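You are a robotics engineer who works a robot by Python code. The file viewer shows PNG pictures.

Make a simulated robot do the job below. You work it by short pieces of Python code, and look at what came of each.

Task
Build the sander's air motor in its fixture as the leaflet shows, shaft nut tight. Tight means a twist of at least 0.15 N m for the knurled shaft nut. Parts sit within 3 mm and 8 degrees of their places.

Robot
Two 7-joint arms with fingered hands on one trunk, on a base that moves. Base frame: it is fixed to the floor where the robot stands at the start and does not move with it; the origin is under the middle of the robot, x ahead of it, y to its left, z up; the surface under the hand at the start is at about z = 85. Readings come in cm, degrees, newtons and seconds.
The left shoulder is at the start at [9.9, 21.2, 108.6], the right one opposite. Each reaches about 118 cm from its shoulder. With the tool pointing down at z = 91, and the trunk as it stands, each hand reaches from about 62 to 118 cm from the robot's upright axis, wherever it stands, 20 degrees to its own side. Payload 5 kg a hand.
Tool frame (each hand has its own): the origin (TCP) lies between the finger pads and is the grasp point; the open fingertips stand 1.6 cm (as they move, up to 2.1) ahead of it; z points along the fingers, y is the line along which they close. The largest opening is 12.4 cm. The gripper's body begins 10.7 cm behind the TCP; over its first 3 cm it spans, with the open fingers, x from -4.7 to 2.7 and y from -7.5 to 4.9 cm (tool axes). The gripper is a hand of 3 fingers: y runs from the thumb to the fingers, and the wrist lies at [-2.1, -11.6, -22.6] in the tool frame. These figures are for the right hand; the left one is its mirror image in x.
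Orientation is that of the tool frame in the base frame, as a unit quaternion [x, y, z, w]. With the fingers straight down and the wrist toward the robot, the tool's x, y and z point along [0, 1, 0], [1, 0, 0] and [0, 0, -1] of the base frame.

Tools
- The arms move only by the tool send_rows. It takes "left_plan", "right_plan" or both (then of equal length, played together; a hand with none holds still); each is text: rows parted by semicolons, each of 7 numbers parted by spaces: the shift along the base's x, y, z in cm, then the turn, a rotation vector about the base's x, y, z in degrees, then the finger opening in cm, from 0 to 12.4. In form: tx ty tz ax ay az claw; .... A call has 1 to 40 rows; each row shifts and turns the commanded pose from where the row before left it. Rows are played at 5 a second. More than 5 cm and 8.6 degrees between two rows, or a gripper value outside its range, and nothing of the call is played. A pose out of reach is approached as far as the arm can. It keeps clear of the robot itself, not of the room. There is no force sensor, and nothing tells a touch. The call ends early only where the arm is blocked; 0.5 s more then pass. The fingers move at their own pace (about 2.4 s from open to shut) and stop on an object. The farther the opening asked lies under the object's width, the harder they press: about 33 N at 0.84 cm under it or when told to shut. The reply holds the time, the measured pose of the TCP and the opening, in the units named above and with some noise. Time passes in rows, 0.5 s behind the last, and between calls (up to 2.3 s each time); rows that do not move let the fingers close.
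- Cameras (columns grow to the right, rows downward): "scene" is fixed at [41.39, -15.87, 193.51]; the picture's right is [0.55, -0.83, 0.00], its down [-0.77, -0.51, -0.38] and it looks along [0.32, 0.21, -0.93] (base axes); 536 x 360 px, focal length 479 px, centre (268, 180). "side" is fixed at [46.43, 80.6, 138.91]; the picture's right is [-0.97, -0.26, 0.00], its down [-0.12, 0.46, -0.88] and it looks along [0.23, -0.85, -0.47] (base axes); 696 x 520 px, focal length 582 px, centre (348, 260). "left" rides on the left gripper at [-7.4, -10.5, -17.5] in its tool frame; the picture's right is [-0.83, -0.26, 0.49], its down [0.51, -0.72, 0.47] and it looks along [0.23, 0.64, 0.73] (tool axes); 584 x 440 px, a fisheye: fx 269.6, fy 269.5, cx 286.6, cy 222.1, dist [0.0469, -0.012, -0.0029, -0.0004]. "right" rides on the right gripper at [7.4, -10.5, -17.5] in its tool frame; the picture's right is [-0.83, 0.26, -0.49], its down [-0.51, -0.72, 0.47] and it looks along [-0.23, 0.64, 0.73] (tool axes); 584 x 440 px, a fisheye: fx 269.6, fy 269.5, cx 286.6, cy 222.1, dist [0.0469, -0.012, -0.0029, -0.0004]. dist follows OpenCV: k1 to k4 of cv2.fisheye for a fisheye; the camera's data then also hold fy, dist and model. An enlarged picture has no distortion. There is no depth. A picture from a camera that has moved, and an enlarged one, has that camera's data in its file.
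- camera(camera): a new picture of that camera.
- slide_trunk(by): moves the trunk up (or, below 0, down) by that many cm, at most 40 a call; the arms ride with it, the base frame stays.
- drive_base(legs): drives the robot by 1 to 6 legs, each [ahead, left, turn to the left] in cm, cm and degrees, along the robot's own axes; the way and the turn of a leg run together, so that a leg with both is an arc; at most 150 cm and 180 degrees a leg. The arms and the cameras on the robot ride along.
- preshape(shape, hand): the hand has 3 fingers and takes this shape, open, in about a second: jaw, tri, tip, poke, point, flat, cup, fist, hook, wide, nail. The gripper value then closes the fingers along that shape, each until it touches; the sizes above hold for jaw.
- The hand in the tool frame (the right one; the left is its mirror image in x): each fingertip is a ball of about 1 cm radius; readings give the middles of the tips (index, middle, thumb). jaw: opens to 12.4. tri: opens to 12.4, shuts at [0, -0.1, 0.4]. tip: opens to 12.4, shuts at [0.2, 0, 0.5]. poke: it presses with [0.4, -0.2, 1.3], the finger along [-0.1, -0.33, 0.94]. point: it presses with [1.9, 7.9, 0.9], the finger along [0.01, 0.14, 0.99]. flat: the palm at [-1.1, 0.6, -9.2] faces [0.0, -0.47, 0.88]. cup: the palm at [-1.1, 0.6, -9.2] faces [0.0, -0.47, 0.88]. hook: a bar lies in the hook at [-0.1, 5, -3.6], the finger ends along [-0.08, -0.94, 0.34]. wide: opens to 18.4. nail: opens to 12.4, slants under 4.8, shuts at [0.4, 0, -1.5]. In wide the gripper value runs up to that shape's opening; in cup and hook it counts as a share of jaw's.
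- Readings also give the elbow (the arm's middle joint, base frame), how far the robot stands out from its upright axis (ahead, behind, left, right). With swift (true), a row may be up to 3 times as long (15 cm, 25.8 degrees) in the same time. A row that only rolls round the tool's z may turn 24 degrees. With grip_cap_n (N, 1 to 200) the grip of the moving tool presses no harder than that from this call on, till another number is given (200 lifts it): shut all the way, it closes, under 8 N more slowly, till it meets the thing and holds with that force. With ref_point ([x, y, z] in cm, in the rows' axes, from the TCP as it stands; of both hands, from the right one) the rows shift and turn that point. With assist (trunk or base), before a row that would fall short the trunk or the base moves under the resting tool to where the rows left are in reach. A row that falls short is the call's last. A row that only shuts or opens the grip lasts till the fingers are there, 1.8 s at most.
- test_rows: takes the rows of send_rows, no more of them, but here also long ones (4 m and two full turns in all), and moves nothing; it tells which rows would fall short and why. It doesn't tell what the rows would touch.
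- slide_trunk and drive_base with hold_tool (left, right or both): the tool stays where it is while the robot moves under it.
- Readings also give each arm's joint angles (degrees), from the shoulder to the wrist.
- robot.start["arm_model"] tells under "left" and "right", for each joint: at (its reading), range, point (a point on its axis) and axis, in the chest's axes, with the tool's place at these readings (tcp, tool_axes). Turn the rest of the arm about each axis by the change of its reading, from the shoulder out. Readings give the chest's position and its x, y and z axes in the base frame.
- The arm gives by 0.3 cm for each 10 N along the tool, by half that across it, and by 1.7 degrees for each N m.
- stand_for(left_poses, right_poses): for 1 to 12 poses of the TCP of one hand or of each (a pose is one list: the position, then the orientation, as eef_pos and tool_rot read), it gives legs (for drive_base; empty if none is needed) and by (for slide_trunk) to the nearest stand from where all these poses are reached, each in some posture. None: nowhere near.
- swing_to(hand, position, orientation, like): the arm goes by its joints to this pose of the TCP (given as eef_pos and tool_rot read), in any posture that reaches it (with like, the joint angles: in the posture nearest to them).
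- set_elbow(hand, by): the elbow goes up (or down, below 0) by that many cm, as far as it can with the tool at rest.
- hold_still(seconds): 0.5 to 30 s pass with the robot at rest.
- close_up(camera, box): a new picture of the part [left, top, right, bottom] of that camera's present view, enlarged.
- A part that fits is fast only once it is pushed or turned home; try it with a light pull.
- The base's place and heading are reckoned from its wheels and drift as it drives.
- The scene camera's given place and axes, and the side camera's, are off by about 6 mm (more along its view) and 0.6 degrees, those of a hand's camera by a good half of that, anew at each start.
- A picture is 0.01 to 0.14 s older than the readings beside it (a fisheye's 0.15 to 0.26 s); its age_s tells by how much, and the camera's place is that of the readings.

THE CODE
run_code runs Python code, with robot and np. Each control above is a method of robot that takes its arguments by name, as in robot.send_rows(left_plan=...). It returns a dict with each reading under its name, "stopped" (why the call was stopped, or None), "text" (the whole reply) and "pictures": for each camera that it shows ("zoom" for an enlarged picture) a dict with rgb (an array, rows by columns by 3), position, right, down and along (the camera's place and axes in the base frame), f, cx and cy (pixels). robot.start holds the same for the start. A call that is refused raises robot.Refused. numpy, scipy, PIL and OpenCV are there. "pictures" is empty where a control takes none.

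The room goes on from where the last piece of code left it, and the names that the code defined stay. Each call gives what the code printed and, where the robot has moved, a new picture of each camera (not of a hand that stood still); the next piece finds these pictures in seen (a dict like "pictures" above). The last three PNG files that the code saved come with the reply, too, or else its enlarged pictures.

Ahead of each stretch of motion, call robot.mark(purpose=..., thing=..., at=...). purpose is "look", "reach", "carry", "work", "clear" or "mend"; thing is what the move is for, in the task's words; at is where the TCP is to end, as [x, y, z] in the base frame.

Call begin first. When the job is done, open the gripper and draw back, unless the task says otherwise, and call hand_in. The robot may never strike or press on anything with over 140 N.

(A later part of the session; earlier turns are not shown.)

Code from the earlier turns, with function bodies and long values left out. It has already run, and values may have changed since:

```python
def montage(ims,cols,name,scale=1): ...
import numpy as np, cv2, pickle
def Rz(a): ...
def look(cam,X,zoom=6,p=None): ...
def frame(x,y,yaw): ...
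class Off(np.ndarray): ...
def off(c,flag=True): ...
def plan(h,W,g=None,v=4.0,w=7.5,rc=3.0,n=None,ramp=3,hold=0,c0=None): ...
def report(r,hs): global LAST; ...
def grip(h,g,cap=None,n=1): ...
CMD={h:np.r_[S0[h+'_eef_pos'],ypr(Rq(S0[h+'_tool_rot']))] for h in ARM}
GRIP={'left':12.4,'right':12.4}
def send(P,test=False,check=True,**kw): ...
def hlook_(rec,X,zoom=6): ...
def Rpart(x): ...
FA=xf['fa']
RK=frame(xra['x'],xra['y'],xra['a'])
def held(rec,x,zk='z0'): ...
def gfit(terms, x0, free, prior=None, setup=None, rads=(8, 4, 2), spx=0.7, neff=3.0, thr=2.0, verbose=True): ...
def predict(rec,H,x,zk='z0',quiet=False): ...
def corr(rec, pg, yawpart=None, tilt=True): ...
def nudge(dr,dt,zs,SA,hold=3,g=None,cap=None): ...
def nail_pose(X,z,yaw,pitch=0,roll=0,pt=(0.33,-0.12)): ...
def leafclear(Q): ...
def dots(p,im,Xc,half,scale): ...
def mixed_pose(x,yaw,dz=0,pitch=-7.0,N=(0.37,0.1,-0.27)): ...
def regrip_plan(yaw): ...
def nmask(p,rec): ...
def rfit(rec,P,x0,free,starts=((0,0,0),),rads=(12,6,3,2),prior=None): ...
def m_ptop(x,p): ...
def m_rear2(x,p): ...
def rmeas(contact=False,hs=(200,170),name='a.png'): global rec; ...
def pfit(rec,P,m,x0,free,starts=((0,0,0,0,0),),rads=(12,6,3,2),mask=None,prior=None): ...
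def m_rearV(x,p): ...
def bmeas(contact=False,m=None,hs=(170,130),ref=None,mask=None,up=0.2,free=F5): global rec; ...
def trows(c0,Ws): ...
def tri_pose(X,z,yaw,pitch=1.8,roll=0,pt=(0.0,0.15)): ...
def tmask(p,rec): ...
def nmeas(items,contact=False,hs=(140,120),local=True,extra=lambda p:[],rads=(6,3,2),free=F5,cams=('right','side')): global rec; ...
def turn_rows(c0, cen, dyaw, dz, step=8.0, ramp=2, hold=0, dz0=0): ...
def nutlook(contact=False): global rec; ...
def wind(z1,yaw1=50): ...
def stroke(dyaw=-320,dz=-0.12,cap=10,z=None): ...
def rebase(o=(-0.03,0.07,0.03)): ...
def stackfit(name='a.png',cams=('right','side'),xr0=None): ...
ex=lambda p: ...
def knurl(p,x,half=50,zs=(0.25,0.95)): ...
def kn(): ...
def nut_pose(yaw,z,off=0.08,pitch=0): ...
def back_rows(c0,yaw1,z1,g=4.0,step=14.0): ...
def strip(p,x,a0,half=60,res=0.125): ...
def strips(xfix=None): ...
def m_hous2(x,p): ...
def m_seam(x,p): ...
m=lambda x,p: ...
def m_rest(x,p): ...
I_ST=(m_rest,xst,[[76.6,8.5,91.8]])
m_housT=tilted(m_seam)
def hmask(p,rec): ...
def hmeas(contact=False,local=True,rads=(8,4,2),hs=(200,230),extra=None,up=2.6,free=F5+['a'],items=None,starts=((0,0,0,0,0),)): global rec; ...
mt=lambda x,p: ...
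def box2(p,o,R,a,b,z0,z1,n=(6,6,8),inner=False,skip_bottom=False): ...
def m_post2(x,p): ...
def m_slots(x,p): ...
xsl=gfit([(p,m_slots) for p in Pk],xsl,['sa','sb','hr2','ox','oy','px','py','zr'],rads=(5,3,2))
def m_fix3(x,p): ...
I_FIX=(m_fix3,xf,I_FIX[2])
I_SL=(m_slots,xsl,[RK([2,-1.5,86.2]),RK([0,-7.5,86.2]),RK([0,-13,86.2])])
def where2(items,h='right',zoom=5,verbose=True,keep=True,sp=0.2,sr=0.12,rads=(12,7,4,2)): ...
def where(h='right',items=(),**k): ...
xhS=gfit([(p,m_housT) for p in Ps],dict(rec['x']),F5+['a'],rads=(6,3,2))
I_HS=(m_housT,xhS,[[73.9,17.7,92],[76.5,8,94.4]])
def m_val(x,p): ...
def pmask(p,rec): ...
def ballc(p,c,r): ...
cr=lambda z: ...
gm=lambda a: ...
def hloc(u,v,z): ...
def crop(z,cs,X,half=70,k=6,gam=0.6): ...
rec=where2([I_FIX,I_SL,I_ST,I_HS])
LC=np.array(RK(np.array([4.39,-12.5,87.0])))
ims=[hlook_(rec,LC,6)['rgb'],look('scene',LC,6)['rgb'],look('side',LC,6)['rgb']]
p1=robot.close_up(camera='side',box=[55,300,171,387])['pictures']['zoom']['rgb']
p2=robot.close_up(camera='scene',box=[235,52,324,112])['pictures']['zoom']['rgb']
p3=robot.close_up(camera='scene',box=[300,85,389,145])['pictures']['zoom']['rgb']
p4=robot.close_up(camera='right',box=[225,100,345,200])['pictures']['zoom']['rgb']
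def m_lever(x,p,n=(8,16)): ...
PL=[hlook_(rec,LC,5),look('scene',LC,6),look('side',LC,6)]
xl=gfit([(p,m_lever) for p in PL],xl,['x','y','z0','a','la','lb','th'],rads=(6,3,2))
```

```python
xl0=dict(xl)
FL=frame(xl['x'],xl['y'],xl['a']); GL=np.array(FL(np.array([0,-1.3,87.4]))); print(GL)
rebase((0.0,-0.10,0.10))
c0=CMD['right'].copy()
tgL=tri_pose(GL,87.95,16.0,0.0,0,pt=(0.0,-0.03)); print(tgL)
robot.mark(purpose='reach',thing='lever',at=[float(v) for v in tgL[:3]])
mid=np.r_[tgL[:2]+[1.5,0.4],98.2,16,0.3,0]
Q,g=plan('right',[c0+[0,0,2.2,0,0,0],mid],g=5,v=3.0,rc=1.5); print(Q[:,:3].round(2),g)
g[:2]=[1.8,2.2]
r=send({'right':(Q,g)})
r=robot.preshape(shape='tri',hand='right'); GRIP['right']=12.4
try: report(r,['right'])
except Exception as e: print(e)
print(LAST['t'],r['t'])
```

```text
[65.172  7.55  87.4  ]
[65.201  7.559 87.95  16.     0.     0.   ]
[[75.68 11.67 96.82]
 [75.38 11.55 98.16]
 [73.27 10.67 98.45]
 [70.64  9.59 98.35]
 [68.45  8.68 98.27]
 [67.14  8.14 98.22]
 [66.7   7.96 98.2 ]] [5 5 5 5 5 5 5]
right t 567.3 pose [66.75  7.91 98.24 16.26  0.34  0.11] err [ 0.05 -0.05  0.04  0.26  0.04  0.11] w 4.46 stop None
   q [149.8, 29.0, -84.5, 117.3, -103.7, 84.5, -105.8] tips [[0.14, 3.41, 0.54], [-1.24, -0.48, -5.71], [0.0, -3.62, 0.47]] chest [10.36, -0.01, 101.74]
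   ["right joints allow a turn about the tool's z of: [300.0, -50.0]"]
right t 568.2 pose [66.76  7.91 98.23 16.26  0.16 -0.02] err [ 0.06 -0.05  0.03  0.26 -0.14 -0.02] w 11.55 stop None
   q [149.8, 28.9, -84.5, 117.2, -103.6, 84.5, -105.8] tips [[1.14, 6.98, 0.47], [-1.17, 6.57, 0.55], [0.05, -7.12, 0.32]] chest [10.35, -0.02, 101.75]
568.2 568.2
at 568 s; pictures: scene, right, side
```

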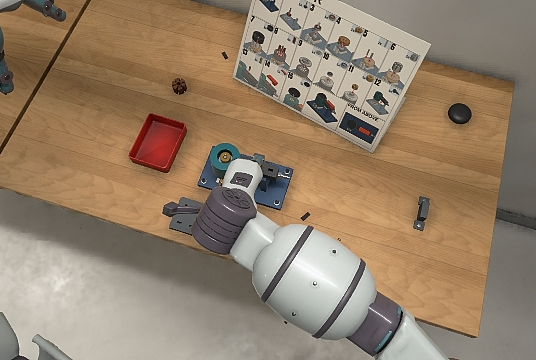

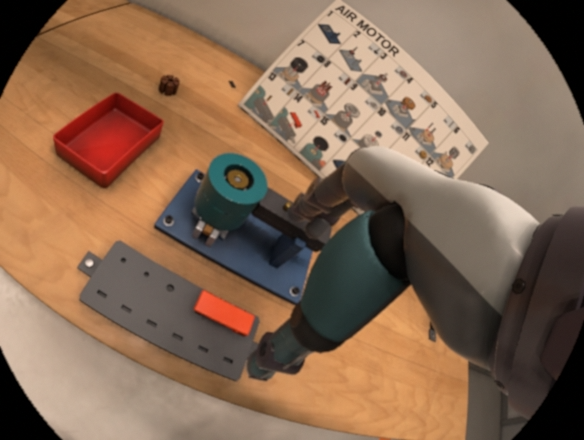

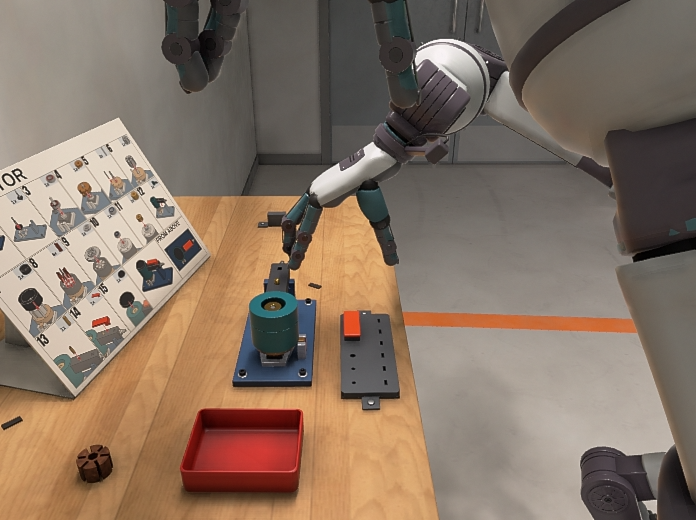

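```python
c0=CMD['right'].copy()
tc=tgL.copy(); tc[:3]-=[0.0,-0.10,0.08]; tc[4]=0.2; tc[3]=15.9
Q,g=plan('right',[np.r_[tc[:2],96.5,tc[3:]],tc],g=3.8,v=1.2,rc=1.5,hold=4); print(len(Q),Q[:,:3].round(2))
r=send({'right':(Q,g)},grip_cap_n=6)
rec=where2([I_FIX,I_SL,I_ST,I_HS])
W=rec['p']+np.array(LAST['right_fingertips'])@rec['RT'].T; print(W); print('lever local',(W-[xl['x'],xl['y'],0])@Rz(xl['a']))
ims=[gm(look('side',GL+[0,0,0.5],6)['rgb']),gm(hlook_(rec,GL,4)['rgb'])]
montage(ims,2,'a.png',1.4)
```

```text
16 [[66.57  7.93 98.05]
 [66.18  7.85 97.61]
 [65.61  7.74 96.8 ]
 [65.25  7.67 95.66]
 [65.2   7.66 94.46]
 [65.2   7.66 93.27]
 [65.2   7.66 92.07]
 [65.2   7.66 90.87]
 [65.2   7.66 89.67]
 [65.2   7.66 88.67]
 [65.2   7.66 88.07]
 [65.2   7.66 87.87]
 [65.2   7.66 87.87]
 [65.2   7.66 87.87]
 [65.2   7.66 87.87]
 [65.2   7.66 87.87]]
right t 571.6 pose [65.08  7.73 87.96 16.1  -0.16  0.02] err [-0.12  0.07  0.09  0.2  -0.36  0.02] w 3.89 stop None
   q [144.4, 29.7, -90.7, 123.7, -112.9, 81.4, -98.9] tips [[1.22, 2.95, 0.51], [-1.22, 2.96, 0.38], [-0.04, -2.98, 0.38]] chest [10.37, -0.04, 101.7]
   ["right joints allow a turn about the tool's z of: [300.0, -50.0]"]
dx=0.019(0.003) dy=0.043(0.002) dz=-0.084(0.007) rx=0.043(0.030) ry=0.148(0.026) rz=-0.053(0.012) | [(89, 0.13), (89, 0.11), (93, 0.34), (65, 0.48), (48, 0.46), (177, 0.37)]
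scores [5214, 5213, 5214, 5214]
true [65.149  7.602 87.896 16.04   0.012  0.011] true-cmd [-0.051 -0.057  0.026  0.14  -0.188  0.011] true-read [ 0.069 -0.128 -0.064]
[[67.647  9.59  87.387]
 [68.331  7.247 87.517]
 [62.297  6.74  87.516]]
lever local [[ 2.943 -0.025 87.387]
 [ 2.952 -2.465 87.517]
 [-2.987 -1.283 87.516]]
at 572 s; pictures: scene, right, side, a.png
```

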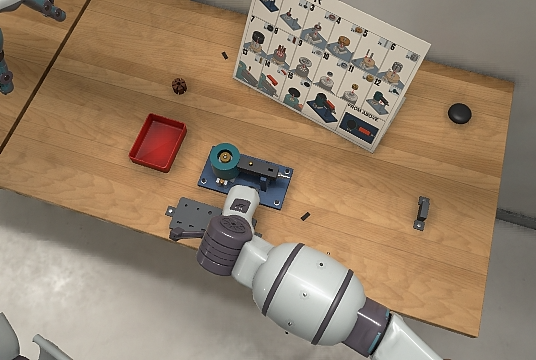

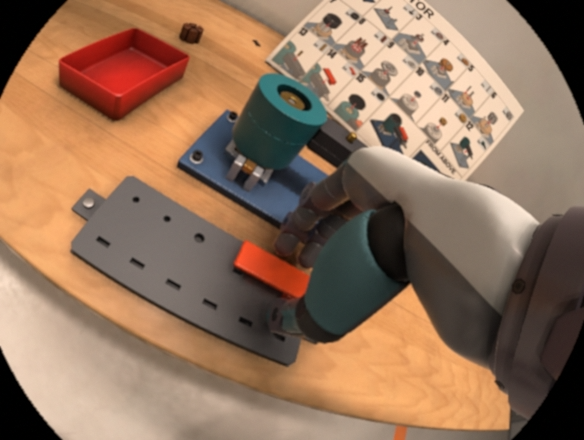

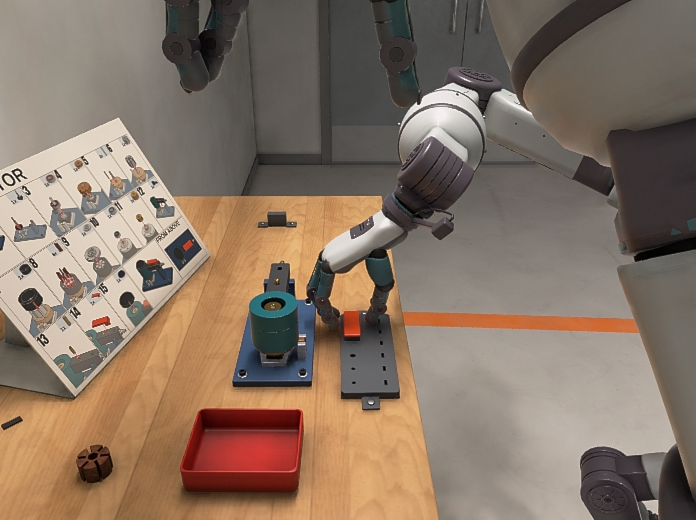

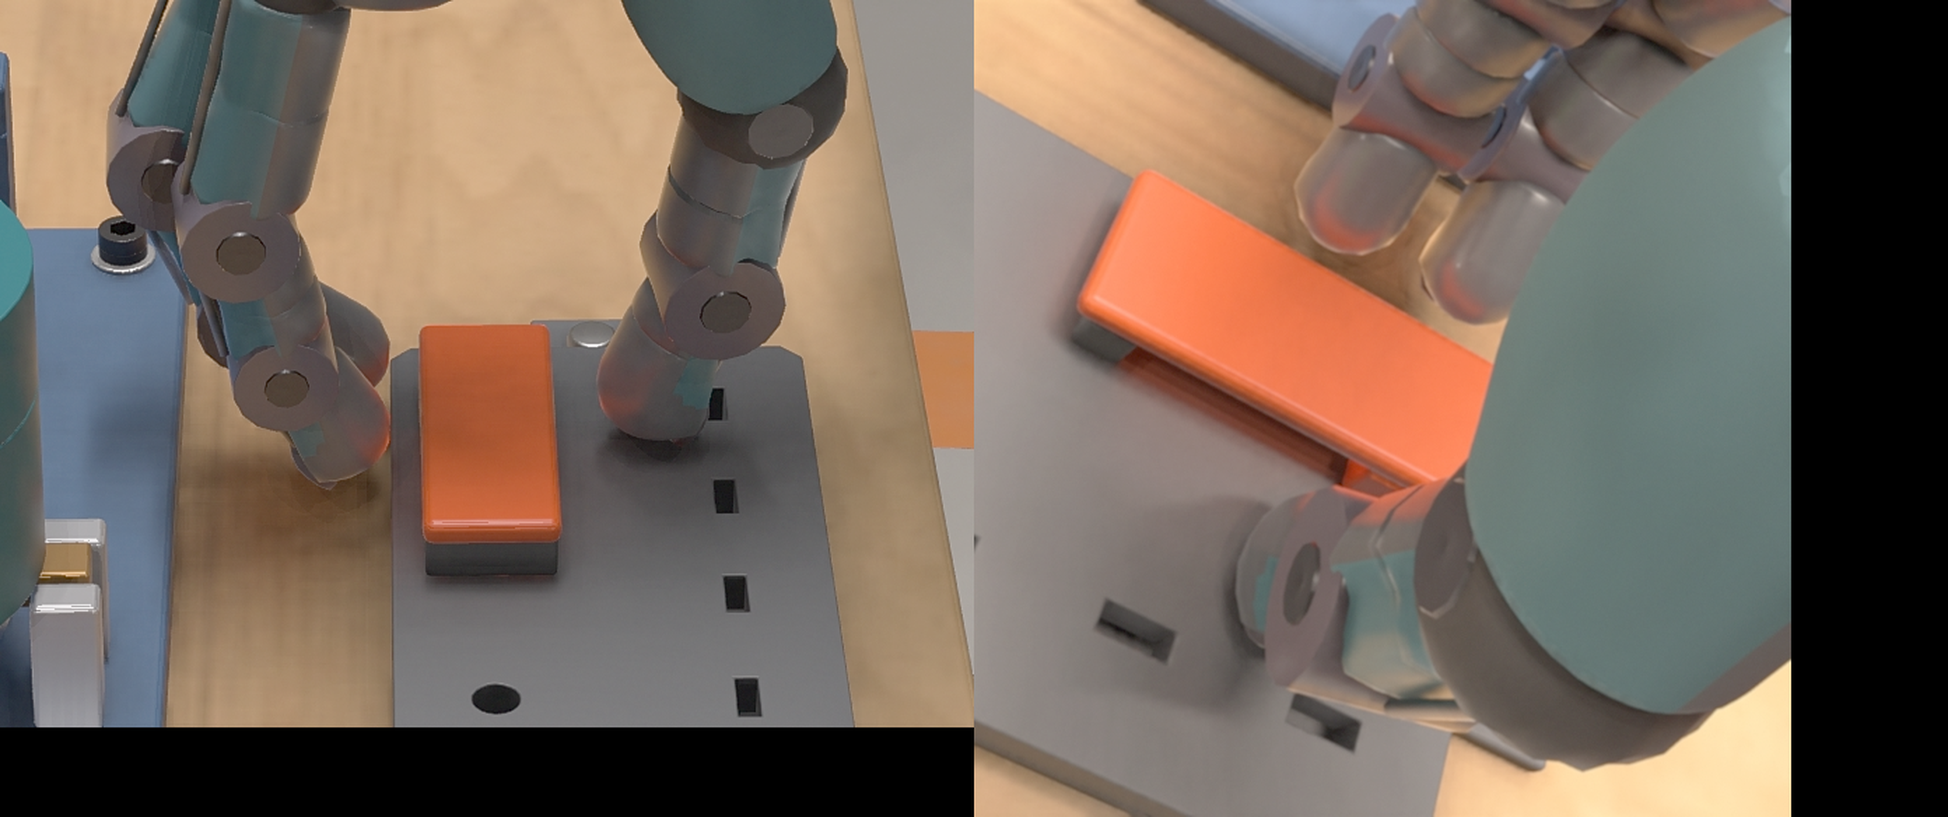

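```python
c0=CMD['right'].copy()
c1=c0+[0,0,-0.03,0,-1.2,0]
r=send({'right':(np.array([(c0+c1)/2,c1]),np.array([3.3,2.8]))},grip_cap_n=7)
grip('right',0,7,2)
rec=where2([I_FIX,I_SL,I_ST,I_HS])
W=rec['p']+np.array(LAST['right_fingertips'])@rec['RT'].T; print('lever local',(W-[xl['x'],xl['y'],0])@Rz(xl['a']))
def lmeas(xp,free=('x','y','z0','tx','ty','a'),extra=lambda p:[],starts=((0,0,0,0,0),)):
    X=np.array([xp['x'],xp['y'],xp['z0']])
    P=[hlook_(rec,X,4),look('side',X,6),look('scene',X,6)]
    x=pfit(rec,P[:2],m_lever,xp,list(free),rads=(8,4,2),mask=tmask,starts=starts); rec['x']=x; rec['H']=held(rec,x); rec['pv']=P
    montage([crop(p,[c for c in m_lever(x,p) if not isinstance(c,Off)]+extra(p),X,half=h,k=k,gam=0.7) for p,h,k in zip(P,(160,160,110),(2,2,3))],3,'a.png'); return x
xl=lmeas(xl0)
```

```text
right t 572.5 pose [65.1   7.71 87.94 16.01 -1.21  0.09] err [-0.1   0.05  0.1   0.11 -0.21  0.09] w 3.2 stop None
   q [144.4, 29.5, -90.5, 122.9, -111.3, 81.5, -99.8] tips [[1.14, 2.5, 0.55], [-1.21, 2.59, 0.4], [0.02, -2.38, 0.3]] chest [10.39, -0.05, 101.69]
   ["right joints allow a turn about the tool's z of: [300.0, -50.0]"]
right t 573.7 pose [65.12  7.73 87.94 16.01 -1.21  0.09] err [-0.08  0.07  0.1   0.11 -0.21  0.09] w 2.16 stop None
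   q [144.4, 29.5, -90.5, 122.9, -111.4, 81.4, -99.8] tips [[1.3, 2.02, 0.56], [-1.2, 2.09, 0.51], [0.04, -2.11, 0.27]] chest [10.39, -0.04, 101.69]
   ["right joints allow a turn about the tool's z of: [300.0, -50.0]"]
dx=0.019(0.003) dy=0.026(0.002) dz=-0.014(0.007) rx=-0.072(0.030) ry=0.132(0.025) rz=-0.060(0.012) | [(92, 0.13), (96, 0.13), (93, 0.32), (66, 0.64), (48, 0.61), (175, 0.43)]
scores [5320, 5308, 5300, 5301]
true [65.143  7.607 87.904 16.061 -1.315  0.084] true-cmd [-0.057 -0.052  0.064  0.161 -0.315  0.084] true-read [ 0.023 -0.123 -0.036]
lever local [[ 1.995  0.063 87.3  ]
 [ 2.066 -2.437 87.345]
 [-2.127 -1.198 87.683]]
629 x=64.763 y=8.791 z0=87.504 tx=-0.001 ty=0.202 a=16.882 in hand [ 1.243 -0.029  0.402]
at 574 s; pictures: scene, right, side, a.png
```

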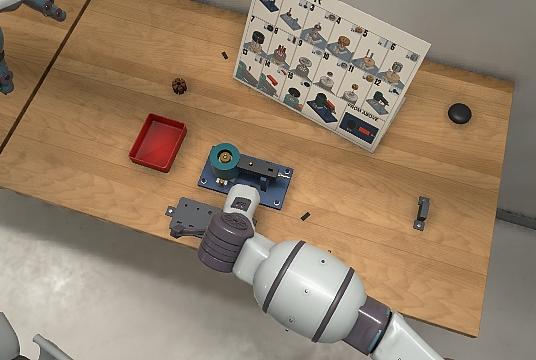

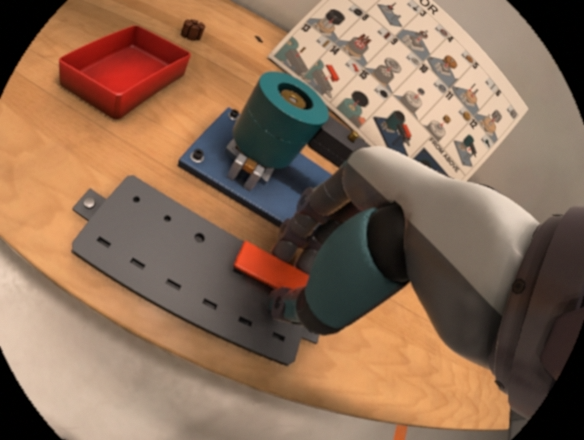

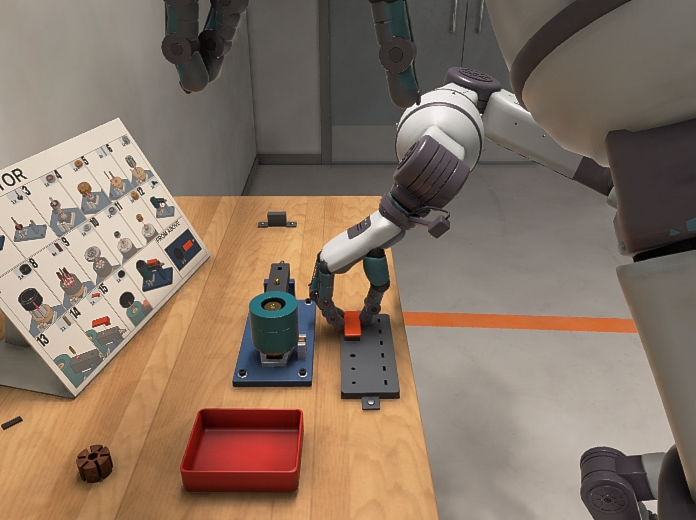

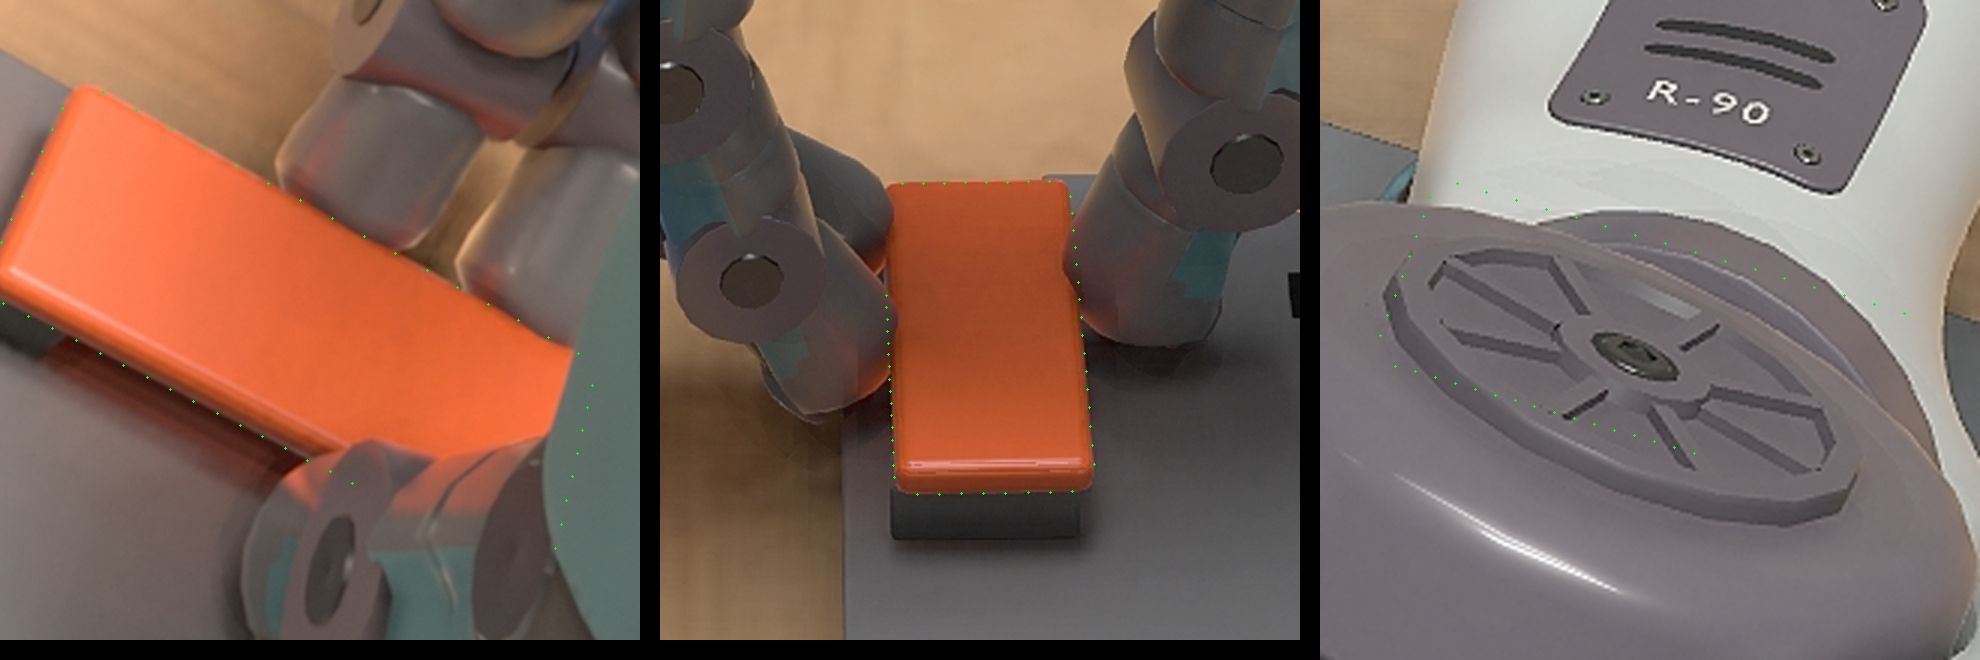

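```python
HL0=rec['H']; xlg=dict(xl)
robot.mark(purpose='carry',thing='lever',at=[76.6,8.4,96.3])
r=nudge(0,0,[0.25,0.7,1.3,2.1,2.8,3.0],0,hold=3)
rec=where2([I_FIX,I_SL,I_ST,I_HS])
xl=lmeas(predict(rec,HL0,xl))
```

```text
right t 575.6 pose [65.14  7.88 90.77 16.1  -1.15 -0.  ] err [-0.06  0.22 -0.07  0.2  -0.15 -0.  ] w 1.98 stop None
   q [146.1, 29.5, -88.5, 121.9, -108.4, 82.6, -101.2] tips [[1.3, 2.02, 0.56], [-1.2, 2.09, 0.51], [0.15, -2.18, 0.37]] chest [10.39, -0.04, 101.69]
   ["right joints allow a turn about the tool's z of: [300.0, -50.0]"]
dx=0.004(0.004) dy=-0.038(0.003) dz=-0.049(0.007) rx=-0.085(0.033) ry=-0.040(0.031) rz=0.153(0.013) | [(90, 0.23), (91, 0.23), (104, 0.38), (80, 0.54), (55, 0.54), (173, 0.41)]
scores [5530, 5524, 5524, 5524]
true [65.136  7.62  90.803 16.092 -1.271  0.056] true-cmd [-0.065 -0.039 -0.037  0.192 -0.271  0.056] true-read [-0.004 -0.26   0.033]
held part at [64.755  8.804 90.402] tilt -0.01 0.15 yaw 16.91
607 x=64.721 y=8.813 z0=90.354 tx=-0.037 ty=0.040 a=16.685 in hand [ 1.261 -0.058  0.452]
at 576 s; pictures: scene, right, side, a.png
```

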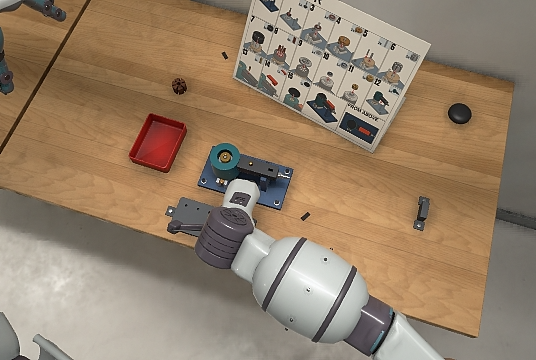

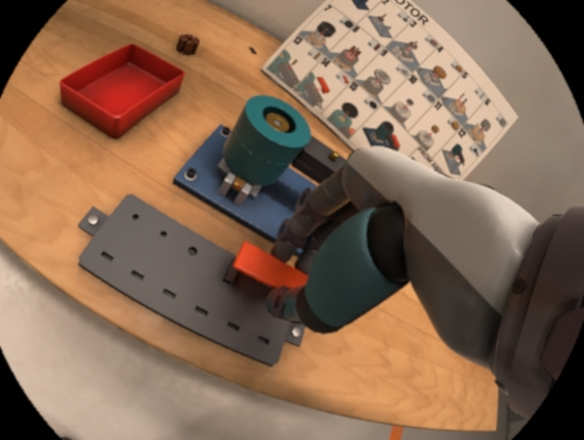

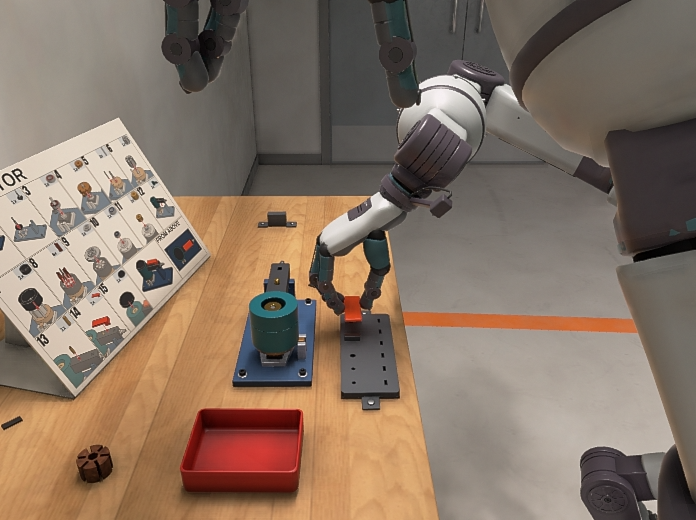

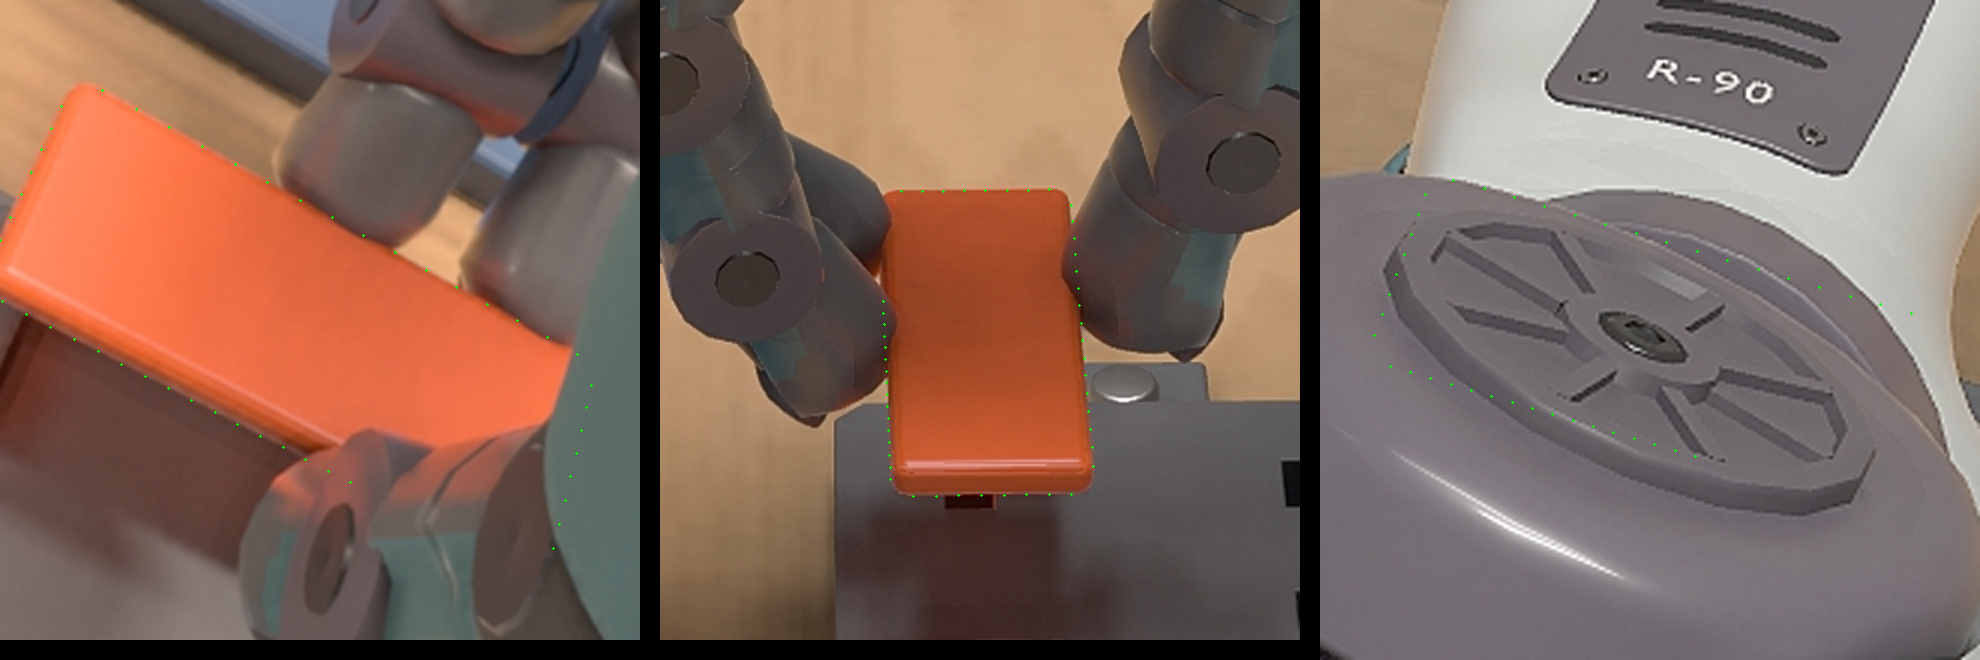

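```python
rebase((-0.04,-0.08,0.05))
PEG=-2.5
pg=hloc(0,-10.8-PEG,95.85+1.5)
tg=corr(rec,pg,xhS['a']); print(pg,tg)
c0=CMD['right'].copy()
W=[np.r_[c0[:2]+[0.8,0.1],96.5,c0[3:]],np.r_[c0[:2]+[4.5,0.4],99.3,tg[3:]],tg+[-0.5,0,1.4,0,0,0],tg]
Q,g=plan('right',W,v=2.2,rc=2.5,hold=4); print(len(Q)); print(Q[:,:3].round(2))
HL=rec['H']
r=send({'right':(Q,g)})
rec=where2([I_FIX,I_SL,I_ST,I_HS])
LH=hloc(0,-10.8,94.5)
def lhole(p): 
    return [np.array([hloc(u,-10.8+v,94.5) for u,v in zip(np.linspace(a[0],b[0],8),np.linspace(a[1],b[1],8))]) for a,b in (((-.333,-.531),(.333,-.531)),((.333,-.531),(.333,.531)),((.333,.531),(-.333,.531)),((-.333,.531),(-.333,-.531)))]
xl=lmeas(predict(rec,HL,xl),extra=lhole)
```

```text
[76.204  9.735 97.35 ] [76.652  8.619 97.749 15.567 -0.951  0.024]
16
[[65.22  7.71 91.08]
 [65.36  7.72 92.05]
 [65.58  7.75 93.67]
 [66.04  7.8  95.58]
 [67.08  7.89 97.23]
 [68.63  8.02 98.42]
 [70.47  8.16 99.1 ]
 [72.42  8.32 99.24]
 [74.38  8.48 99.17]
 [75.96  8.59 98.81]
 [76.54  8.62 98.06]
 [76.65  8.62 97.75]
 [76.65  8.62 97.75]
 [76.65  8.62 97.75]
 [76.65  8.62 97.75]
 [76.65  8.62 97.75]]
right t 578.9 pose [76.57  8.59 97.77 15.44 -1.1   0.31] err [-0.08 -0.03  0.02 -0.13 -0.15  0.29] w 1.98 stop None
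   q [147.1, 25.6, -86.1, 102.7, -104.5, 80.7, -116.2] tips [[1.3, 2.02, 0.56], [-1.2, 2.09, 0.51], [0.15, -2.18, 0.37]] chest [10.31, -0.06, 101.83]
   ["right joints allow a turn about the tool's z of: [310.0, -40.0]"]
dx=0.041(0.008) dy=-0.038(0.006) dz=-0.019(0.010) rx=-0.055(0.027) ry=0.065(0.035) rz=-0.004(0.010) | [(52, 0.16), (53, 0.16), (30, 0.17), (78, 0.67), (48, 0.52), (28, 1.0), (166, 0.59), (15, 0.86)]
scores [4104, 4116, 4109, 4100]
true [76.623  8.441 97.78  15.541 -1.152  0.213] true-cmd [-0.03  -0.178  0.032 -0.025 -0.201  0.189] true-read [ 0.053 -0.149  0.01 ]
held part at [76.22   9.64  97.335] tilt 0.15 -0.03 yaw 16.13
645 x=76.225 y=9.642 z0=97.312 tx=-0.091 ty=-0.170 a=16.084 in hand [ 1.262 -0.051  0.475]
at 579 s; pictures: scene, right, side, a.png
```

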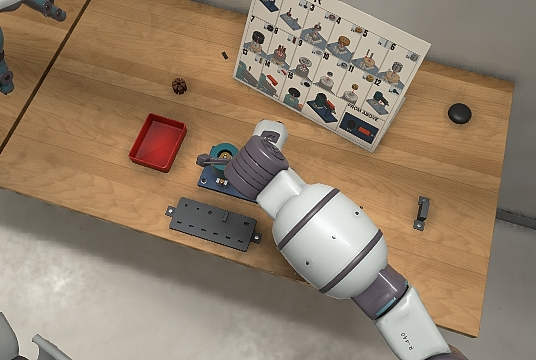

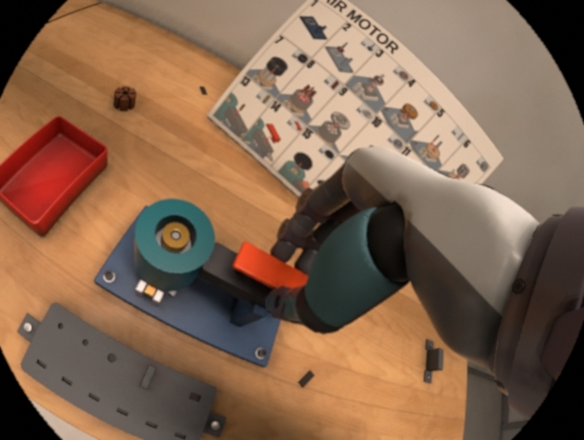

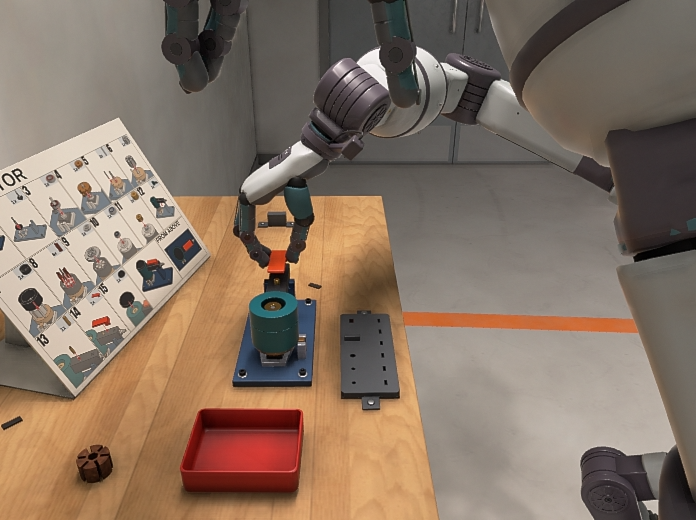

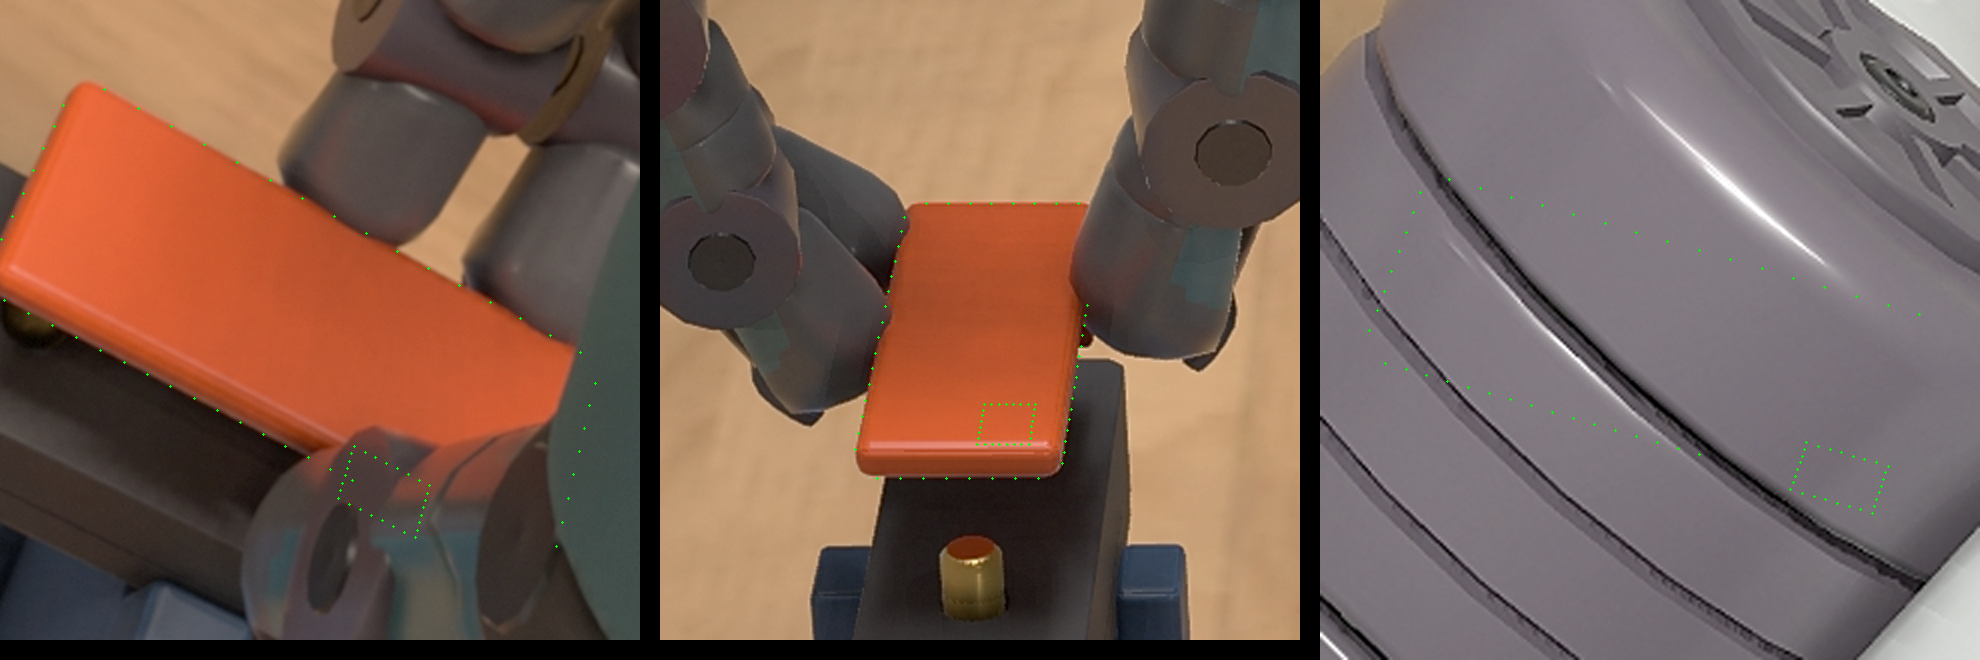

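```python
def m_rh(x,p):
    F=frame(x['x'],x['y'],x['a']); a,b=x['ha'],x['hb']; out=[]
    for A,B in (((-a,-b),(a,-b)),((a,-b),(a,b)),((a,b),(-a,b)),((-a,b),(-a,-b))):
        s=np.linspace(0.2,0.8,8); out.append(np.array([F(np.array([A[0]+(B[0]-A[0])*t,A[1]+(B[1]-A[1])*t,x['z0']])) for t in s]))
    return out
H0=np.array(FL(np.array([0,-2.5,86.137]))); xrh=dict(x=H0[0],y=H0[1],z0=86.137,a=FA,ha=0.34,hb=0.54)
PH=[hlook_(rec,H0,6),look('scene',H0,6),look('side',H0,6)]
montage([crop(p,m_rh(xrh,p),H0,half=h,k=k,gam=0.6) for p,h,k in zip(PH,(80,40,40),(4,8,8))],3,'b.png')
for sel in ([0],[1],[2],[0,1,2]):
    y=gfit([(PH[i],m_rh) for i in sel],xrh,['x','y','ha','hb'],rads=(4,3,2)); print(sel,(np.array([y['x']-xl0['x'],y['y']-xl0['y'],0])@Rz(xl0['a']))[:2],(np.array([y['x']-xlg['x'],y['y']-xlg['y'],0])@Rz(xlg['a']))[:2])
```

```text
x=65.488(0.003) y=6.406(0.004) ha=0.352(0.003) hb=0.552(0.004) | [(32, 0.08)]
[0] [-0.013 -2.487] [ 0.001 -2.493]
x=65.490(0.012) y=6.410(0.011) ha=0.362(0.012) hb=0.562(0.011) | [(32, 0.06)]
[1] [-0.01  -2.484] [ 0.005 -2.49 ]
x=65.499(0.009) y=6.417(0.013) ha=0.335(0.008) hb=0.533(0.013) | [(32, 0.02)]
[2] [ 0.001 -2.48 ] [ 0.015 -2.486]
x=65.488(0.003) y=6.406(0.004) ha=0.351(0.003) hb=0.552(0.004) | [(32, 0.11), (32, 0.3), (32, 0.47)]
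[0, 1, 2] [-0.012 -2.487] [ 0.002 -2.492]
at 579 s; pictures: b.png
```

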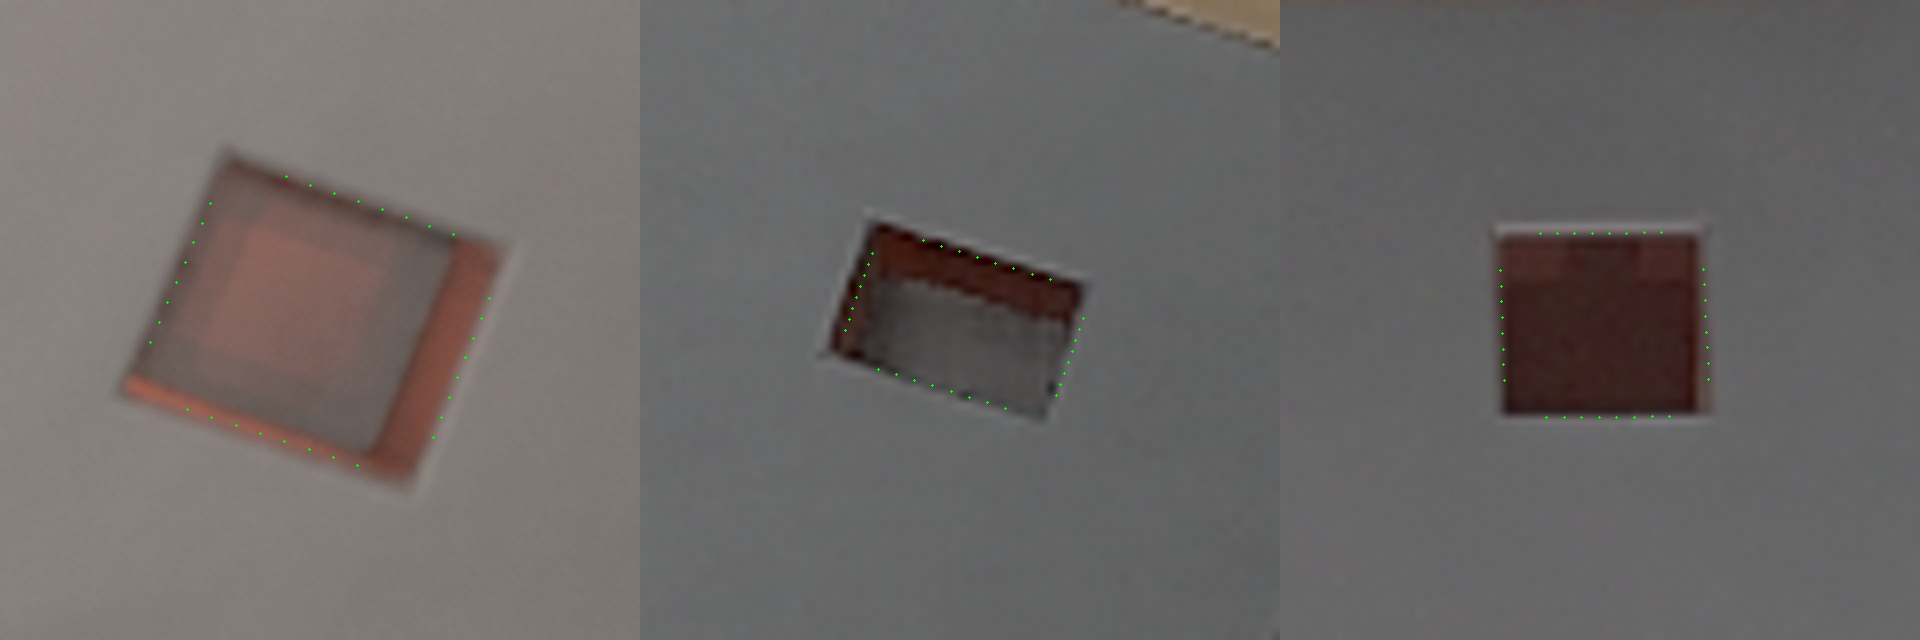

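```python
P=[hlook_(rec,hloc(0,0,93),4),hlook_(rec,hloc(0,-7,94),5),look('side',hloc(0,-2,93),4)]
xh2=pfit(rec,P,m_housT,dict(xhS),['x','y','a'],rads=(4,2),mask=hmask); print(xh2['x']-xhS['x'],xh2['y']-xhS['y'],xh2['a']-xhS['a'])
def pegerr(x):
    E=np.array([x['x'],x['y'],x['z0']])+Rpart(x)@[0,PEG,-2.1]; d=(E-LH)@Rz(xhS['a']); print('peg-hole (across,along,z)',d.round(3),'yaw',round(x['a']-xhS['a'],2),'top',round(x['z0'],3)); return E-LH
e=pegerr(xl)
HL=rec['H']
r=nudge(-0.75*e[0],-0.75*e[1],[-0.3,-0.5],0,hold=4)
rec=where2([I_FIX,I_SL,I_ST,I_HS])
xl=lmeas(predict(rec,HL,xl),extra=lhole); e=pegerr(xl)
```

```text
3431 x=73.870 y=17.687 z0=88.950 tx=-0.129 ty=0.041 a=16.273 in hand [9.612 0.003 8.868]
0.0026128535201905834 -0.01178722363217588 -0.07761591469833107
peg-hole (across,along,z) [-0.013 -0.099  0.717] yaw -0.27 top 97.312
right t 580.2 pose [76.58  8.89 97.3  15.53 -1.19  0.24] err [-0.06  0.2   0.05 -0.04 -0.24  0.22] w 2.0 stop None
   q [146.8, 25.4, -86.3, 102.7, -104.9, 80.5, -116.0] tips [[1.19, 1.99, 0.5], [-1.2, 2.09, 0.51], [0.03, -2.15, 0.35]] chest [10.31, -0.06, 101.83]
   ["right joints allow a turn about the tool's z of: [310.0, -40.0]"]
dx=0.056(0.007) dy=0.018(0.005) dz=0.047(0.010) rx=0.057(0.027) ry=-0.063(0.035) rz=-0.018(0.010) | [(53, 0.22), (50, 0.08), (30, 0.19), (74, 0.69), (48, 0.5), (23, 0.78), (169, 0.63), (9, 0.47)]
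scores [3999, 3977, 3979, 3986]
true [76.642  8.635 97.352 15.558 -1.111  0.197] true-cmd [ 0.001 -0.057  0.104 -0.009 -0.16   0.173] true-read [ 0.062 -0.255  0.052]
held part at [76.244  9.837 96.883] tilt -0.10 -0.21 yaw 16.10
624 x=76.262 y=9.808 z0=96.871 tx=-0.029 ty=-0.039 a=16.417 in hand [ 1.23  -0.042  0.486]
peg-hole (across,along,z) [0.08  0.053 0.273] yaw 0.07 top 96.871
at 580 s; pictures: scene, right, side, a.png
```

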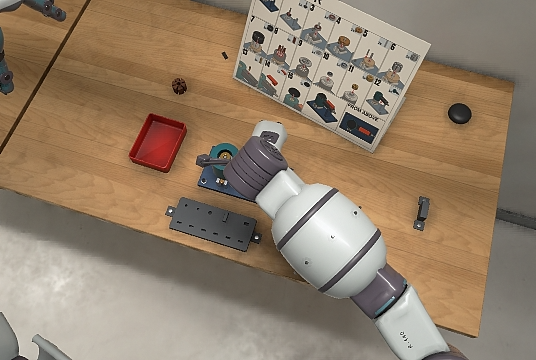

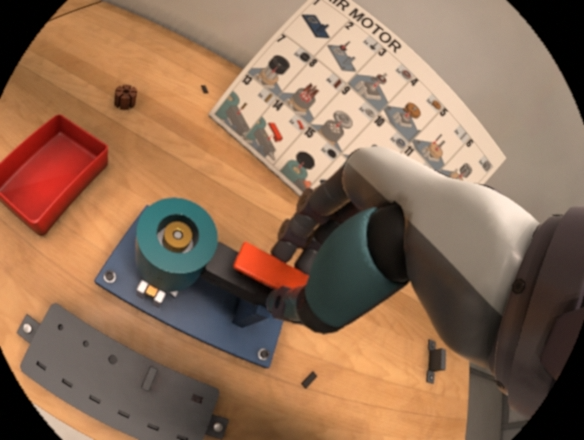

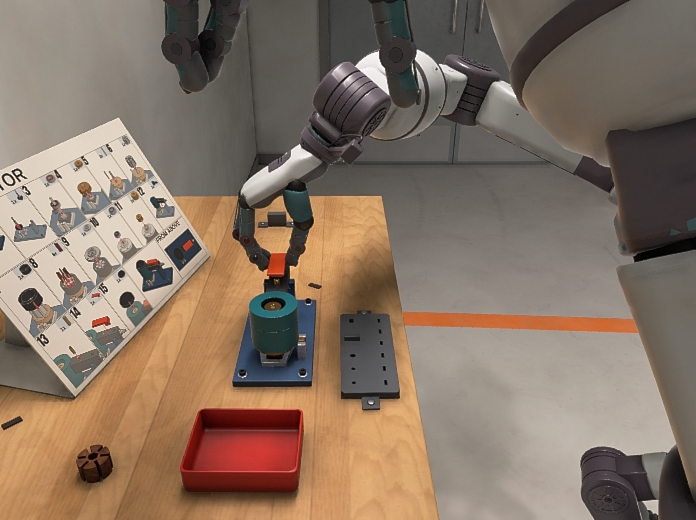

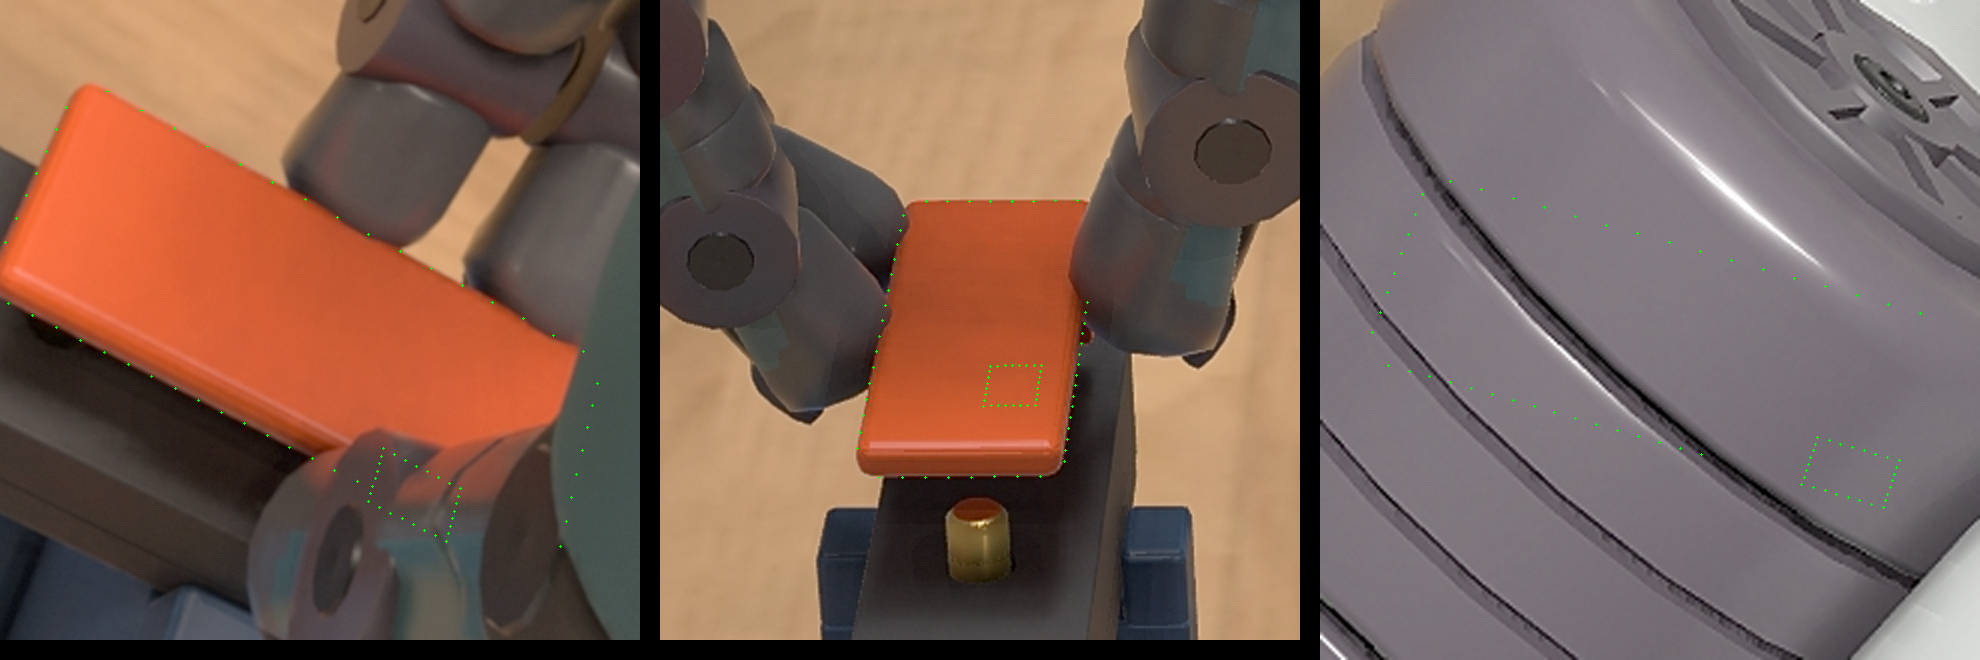

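```python
LH=LH+[-0.006,-0.008,0]; e=pegerr(xl)
HL=rec['H']
r=nudge(-0.65*e[0],-0.55*e[1],[-0.1,-0.2],0,hold=4)
rec=where2([I_FIX,I_SL,I_ST,I_HS])
xl=lmeas(predict(rec,HL,xl),extra=lhole); e=pegerr(xl)
```

```text
peg-hole (across,along,z) [0.088 0.059 0.273] yaw 0.07 top 96.871
right t 581.5 pose [76.5   8.77 97.05 15.44 -1.1   0.31] err [-0.1   0.12  0.   -0.13 -0.15  0.29] w 2.0 stop None
   q [146.7, 25.6, -86.4, 103.0, -105.0, 80.5, -115.8] tips [[1.19, 1.99, 0.5], [-1.2, 2.09, 0.51], [0.03, -2.15, 0.35]] chest [10.31, -0.06, 101.83]
   ["right joints allow a turn about the tool's z of: [310.0, -40.0]"]
dx=0.013(0.008) dy=-0.026(0.006) dz=0.036(0.010) rx=0.011(0.028) ry=-0.003(0.037) rz=-0.050(0.011) | [(52, 0.2), (50, 0.11), (28, 0.14), (73, 0.72), (48, 0.54), (19, 0.82), (168, 0.61), (7, 0.58)]
scores [3907, 3911, 3907, 3908]
true [76.552  8.569 97.153 15.544 -1.065  0.219] true-cmd [-0.044 -0.079  0.104 -0.023 -0.114  0.195] true-read [ 0.052 -0.201  0.103]
held part at [76.173  9.742 96.672] tilt 0.00 -0.08 yaw 16.40
644 x=76.186 y=9.744 z0=96.655 tx=-0.028 ty=-0.081 a=16.410 in hand [ 1.228 -0.028  0.503]
peg-hole (across,along,z) [-0.002  0.018  0.057] yaw 0.06 top 96.655
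at 582 s; pictures: scene, side, a.png
```

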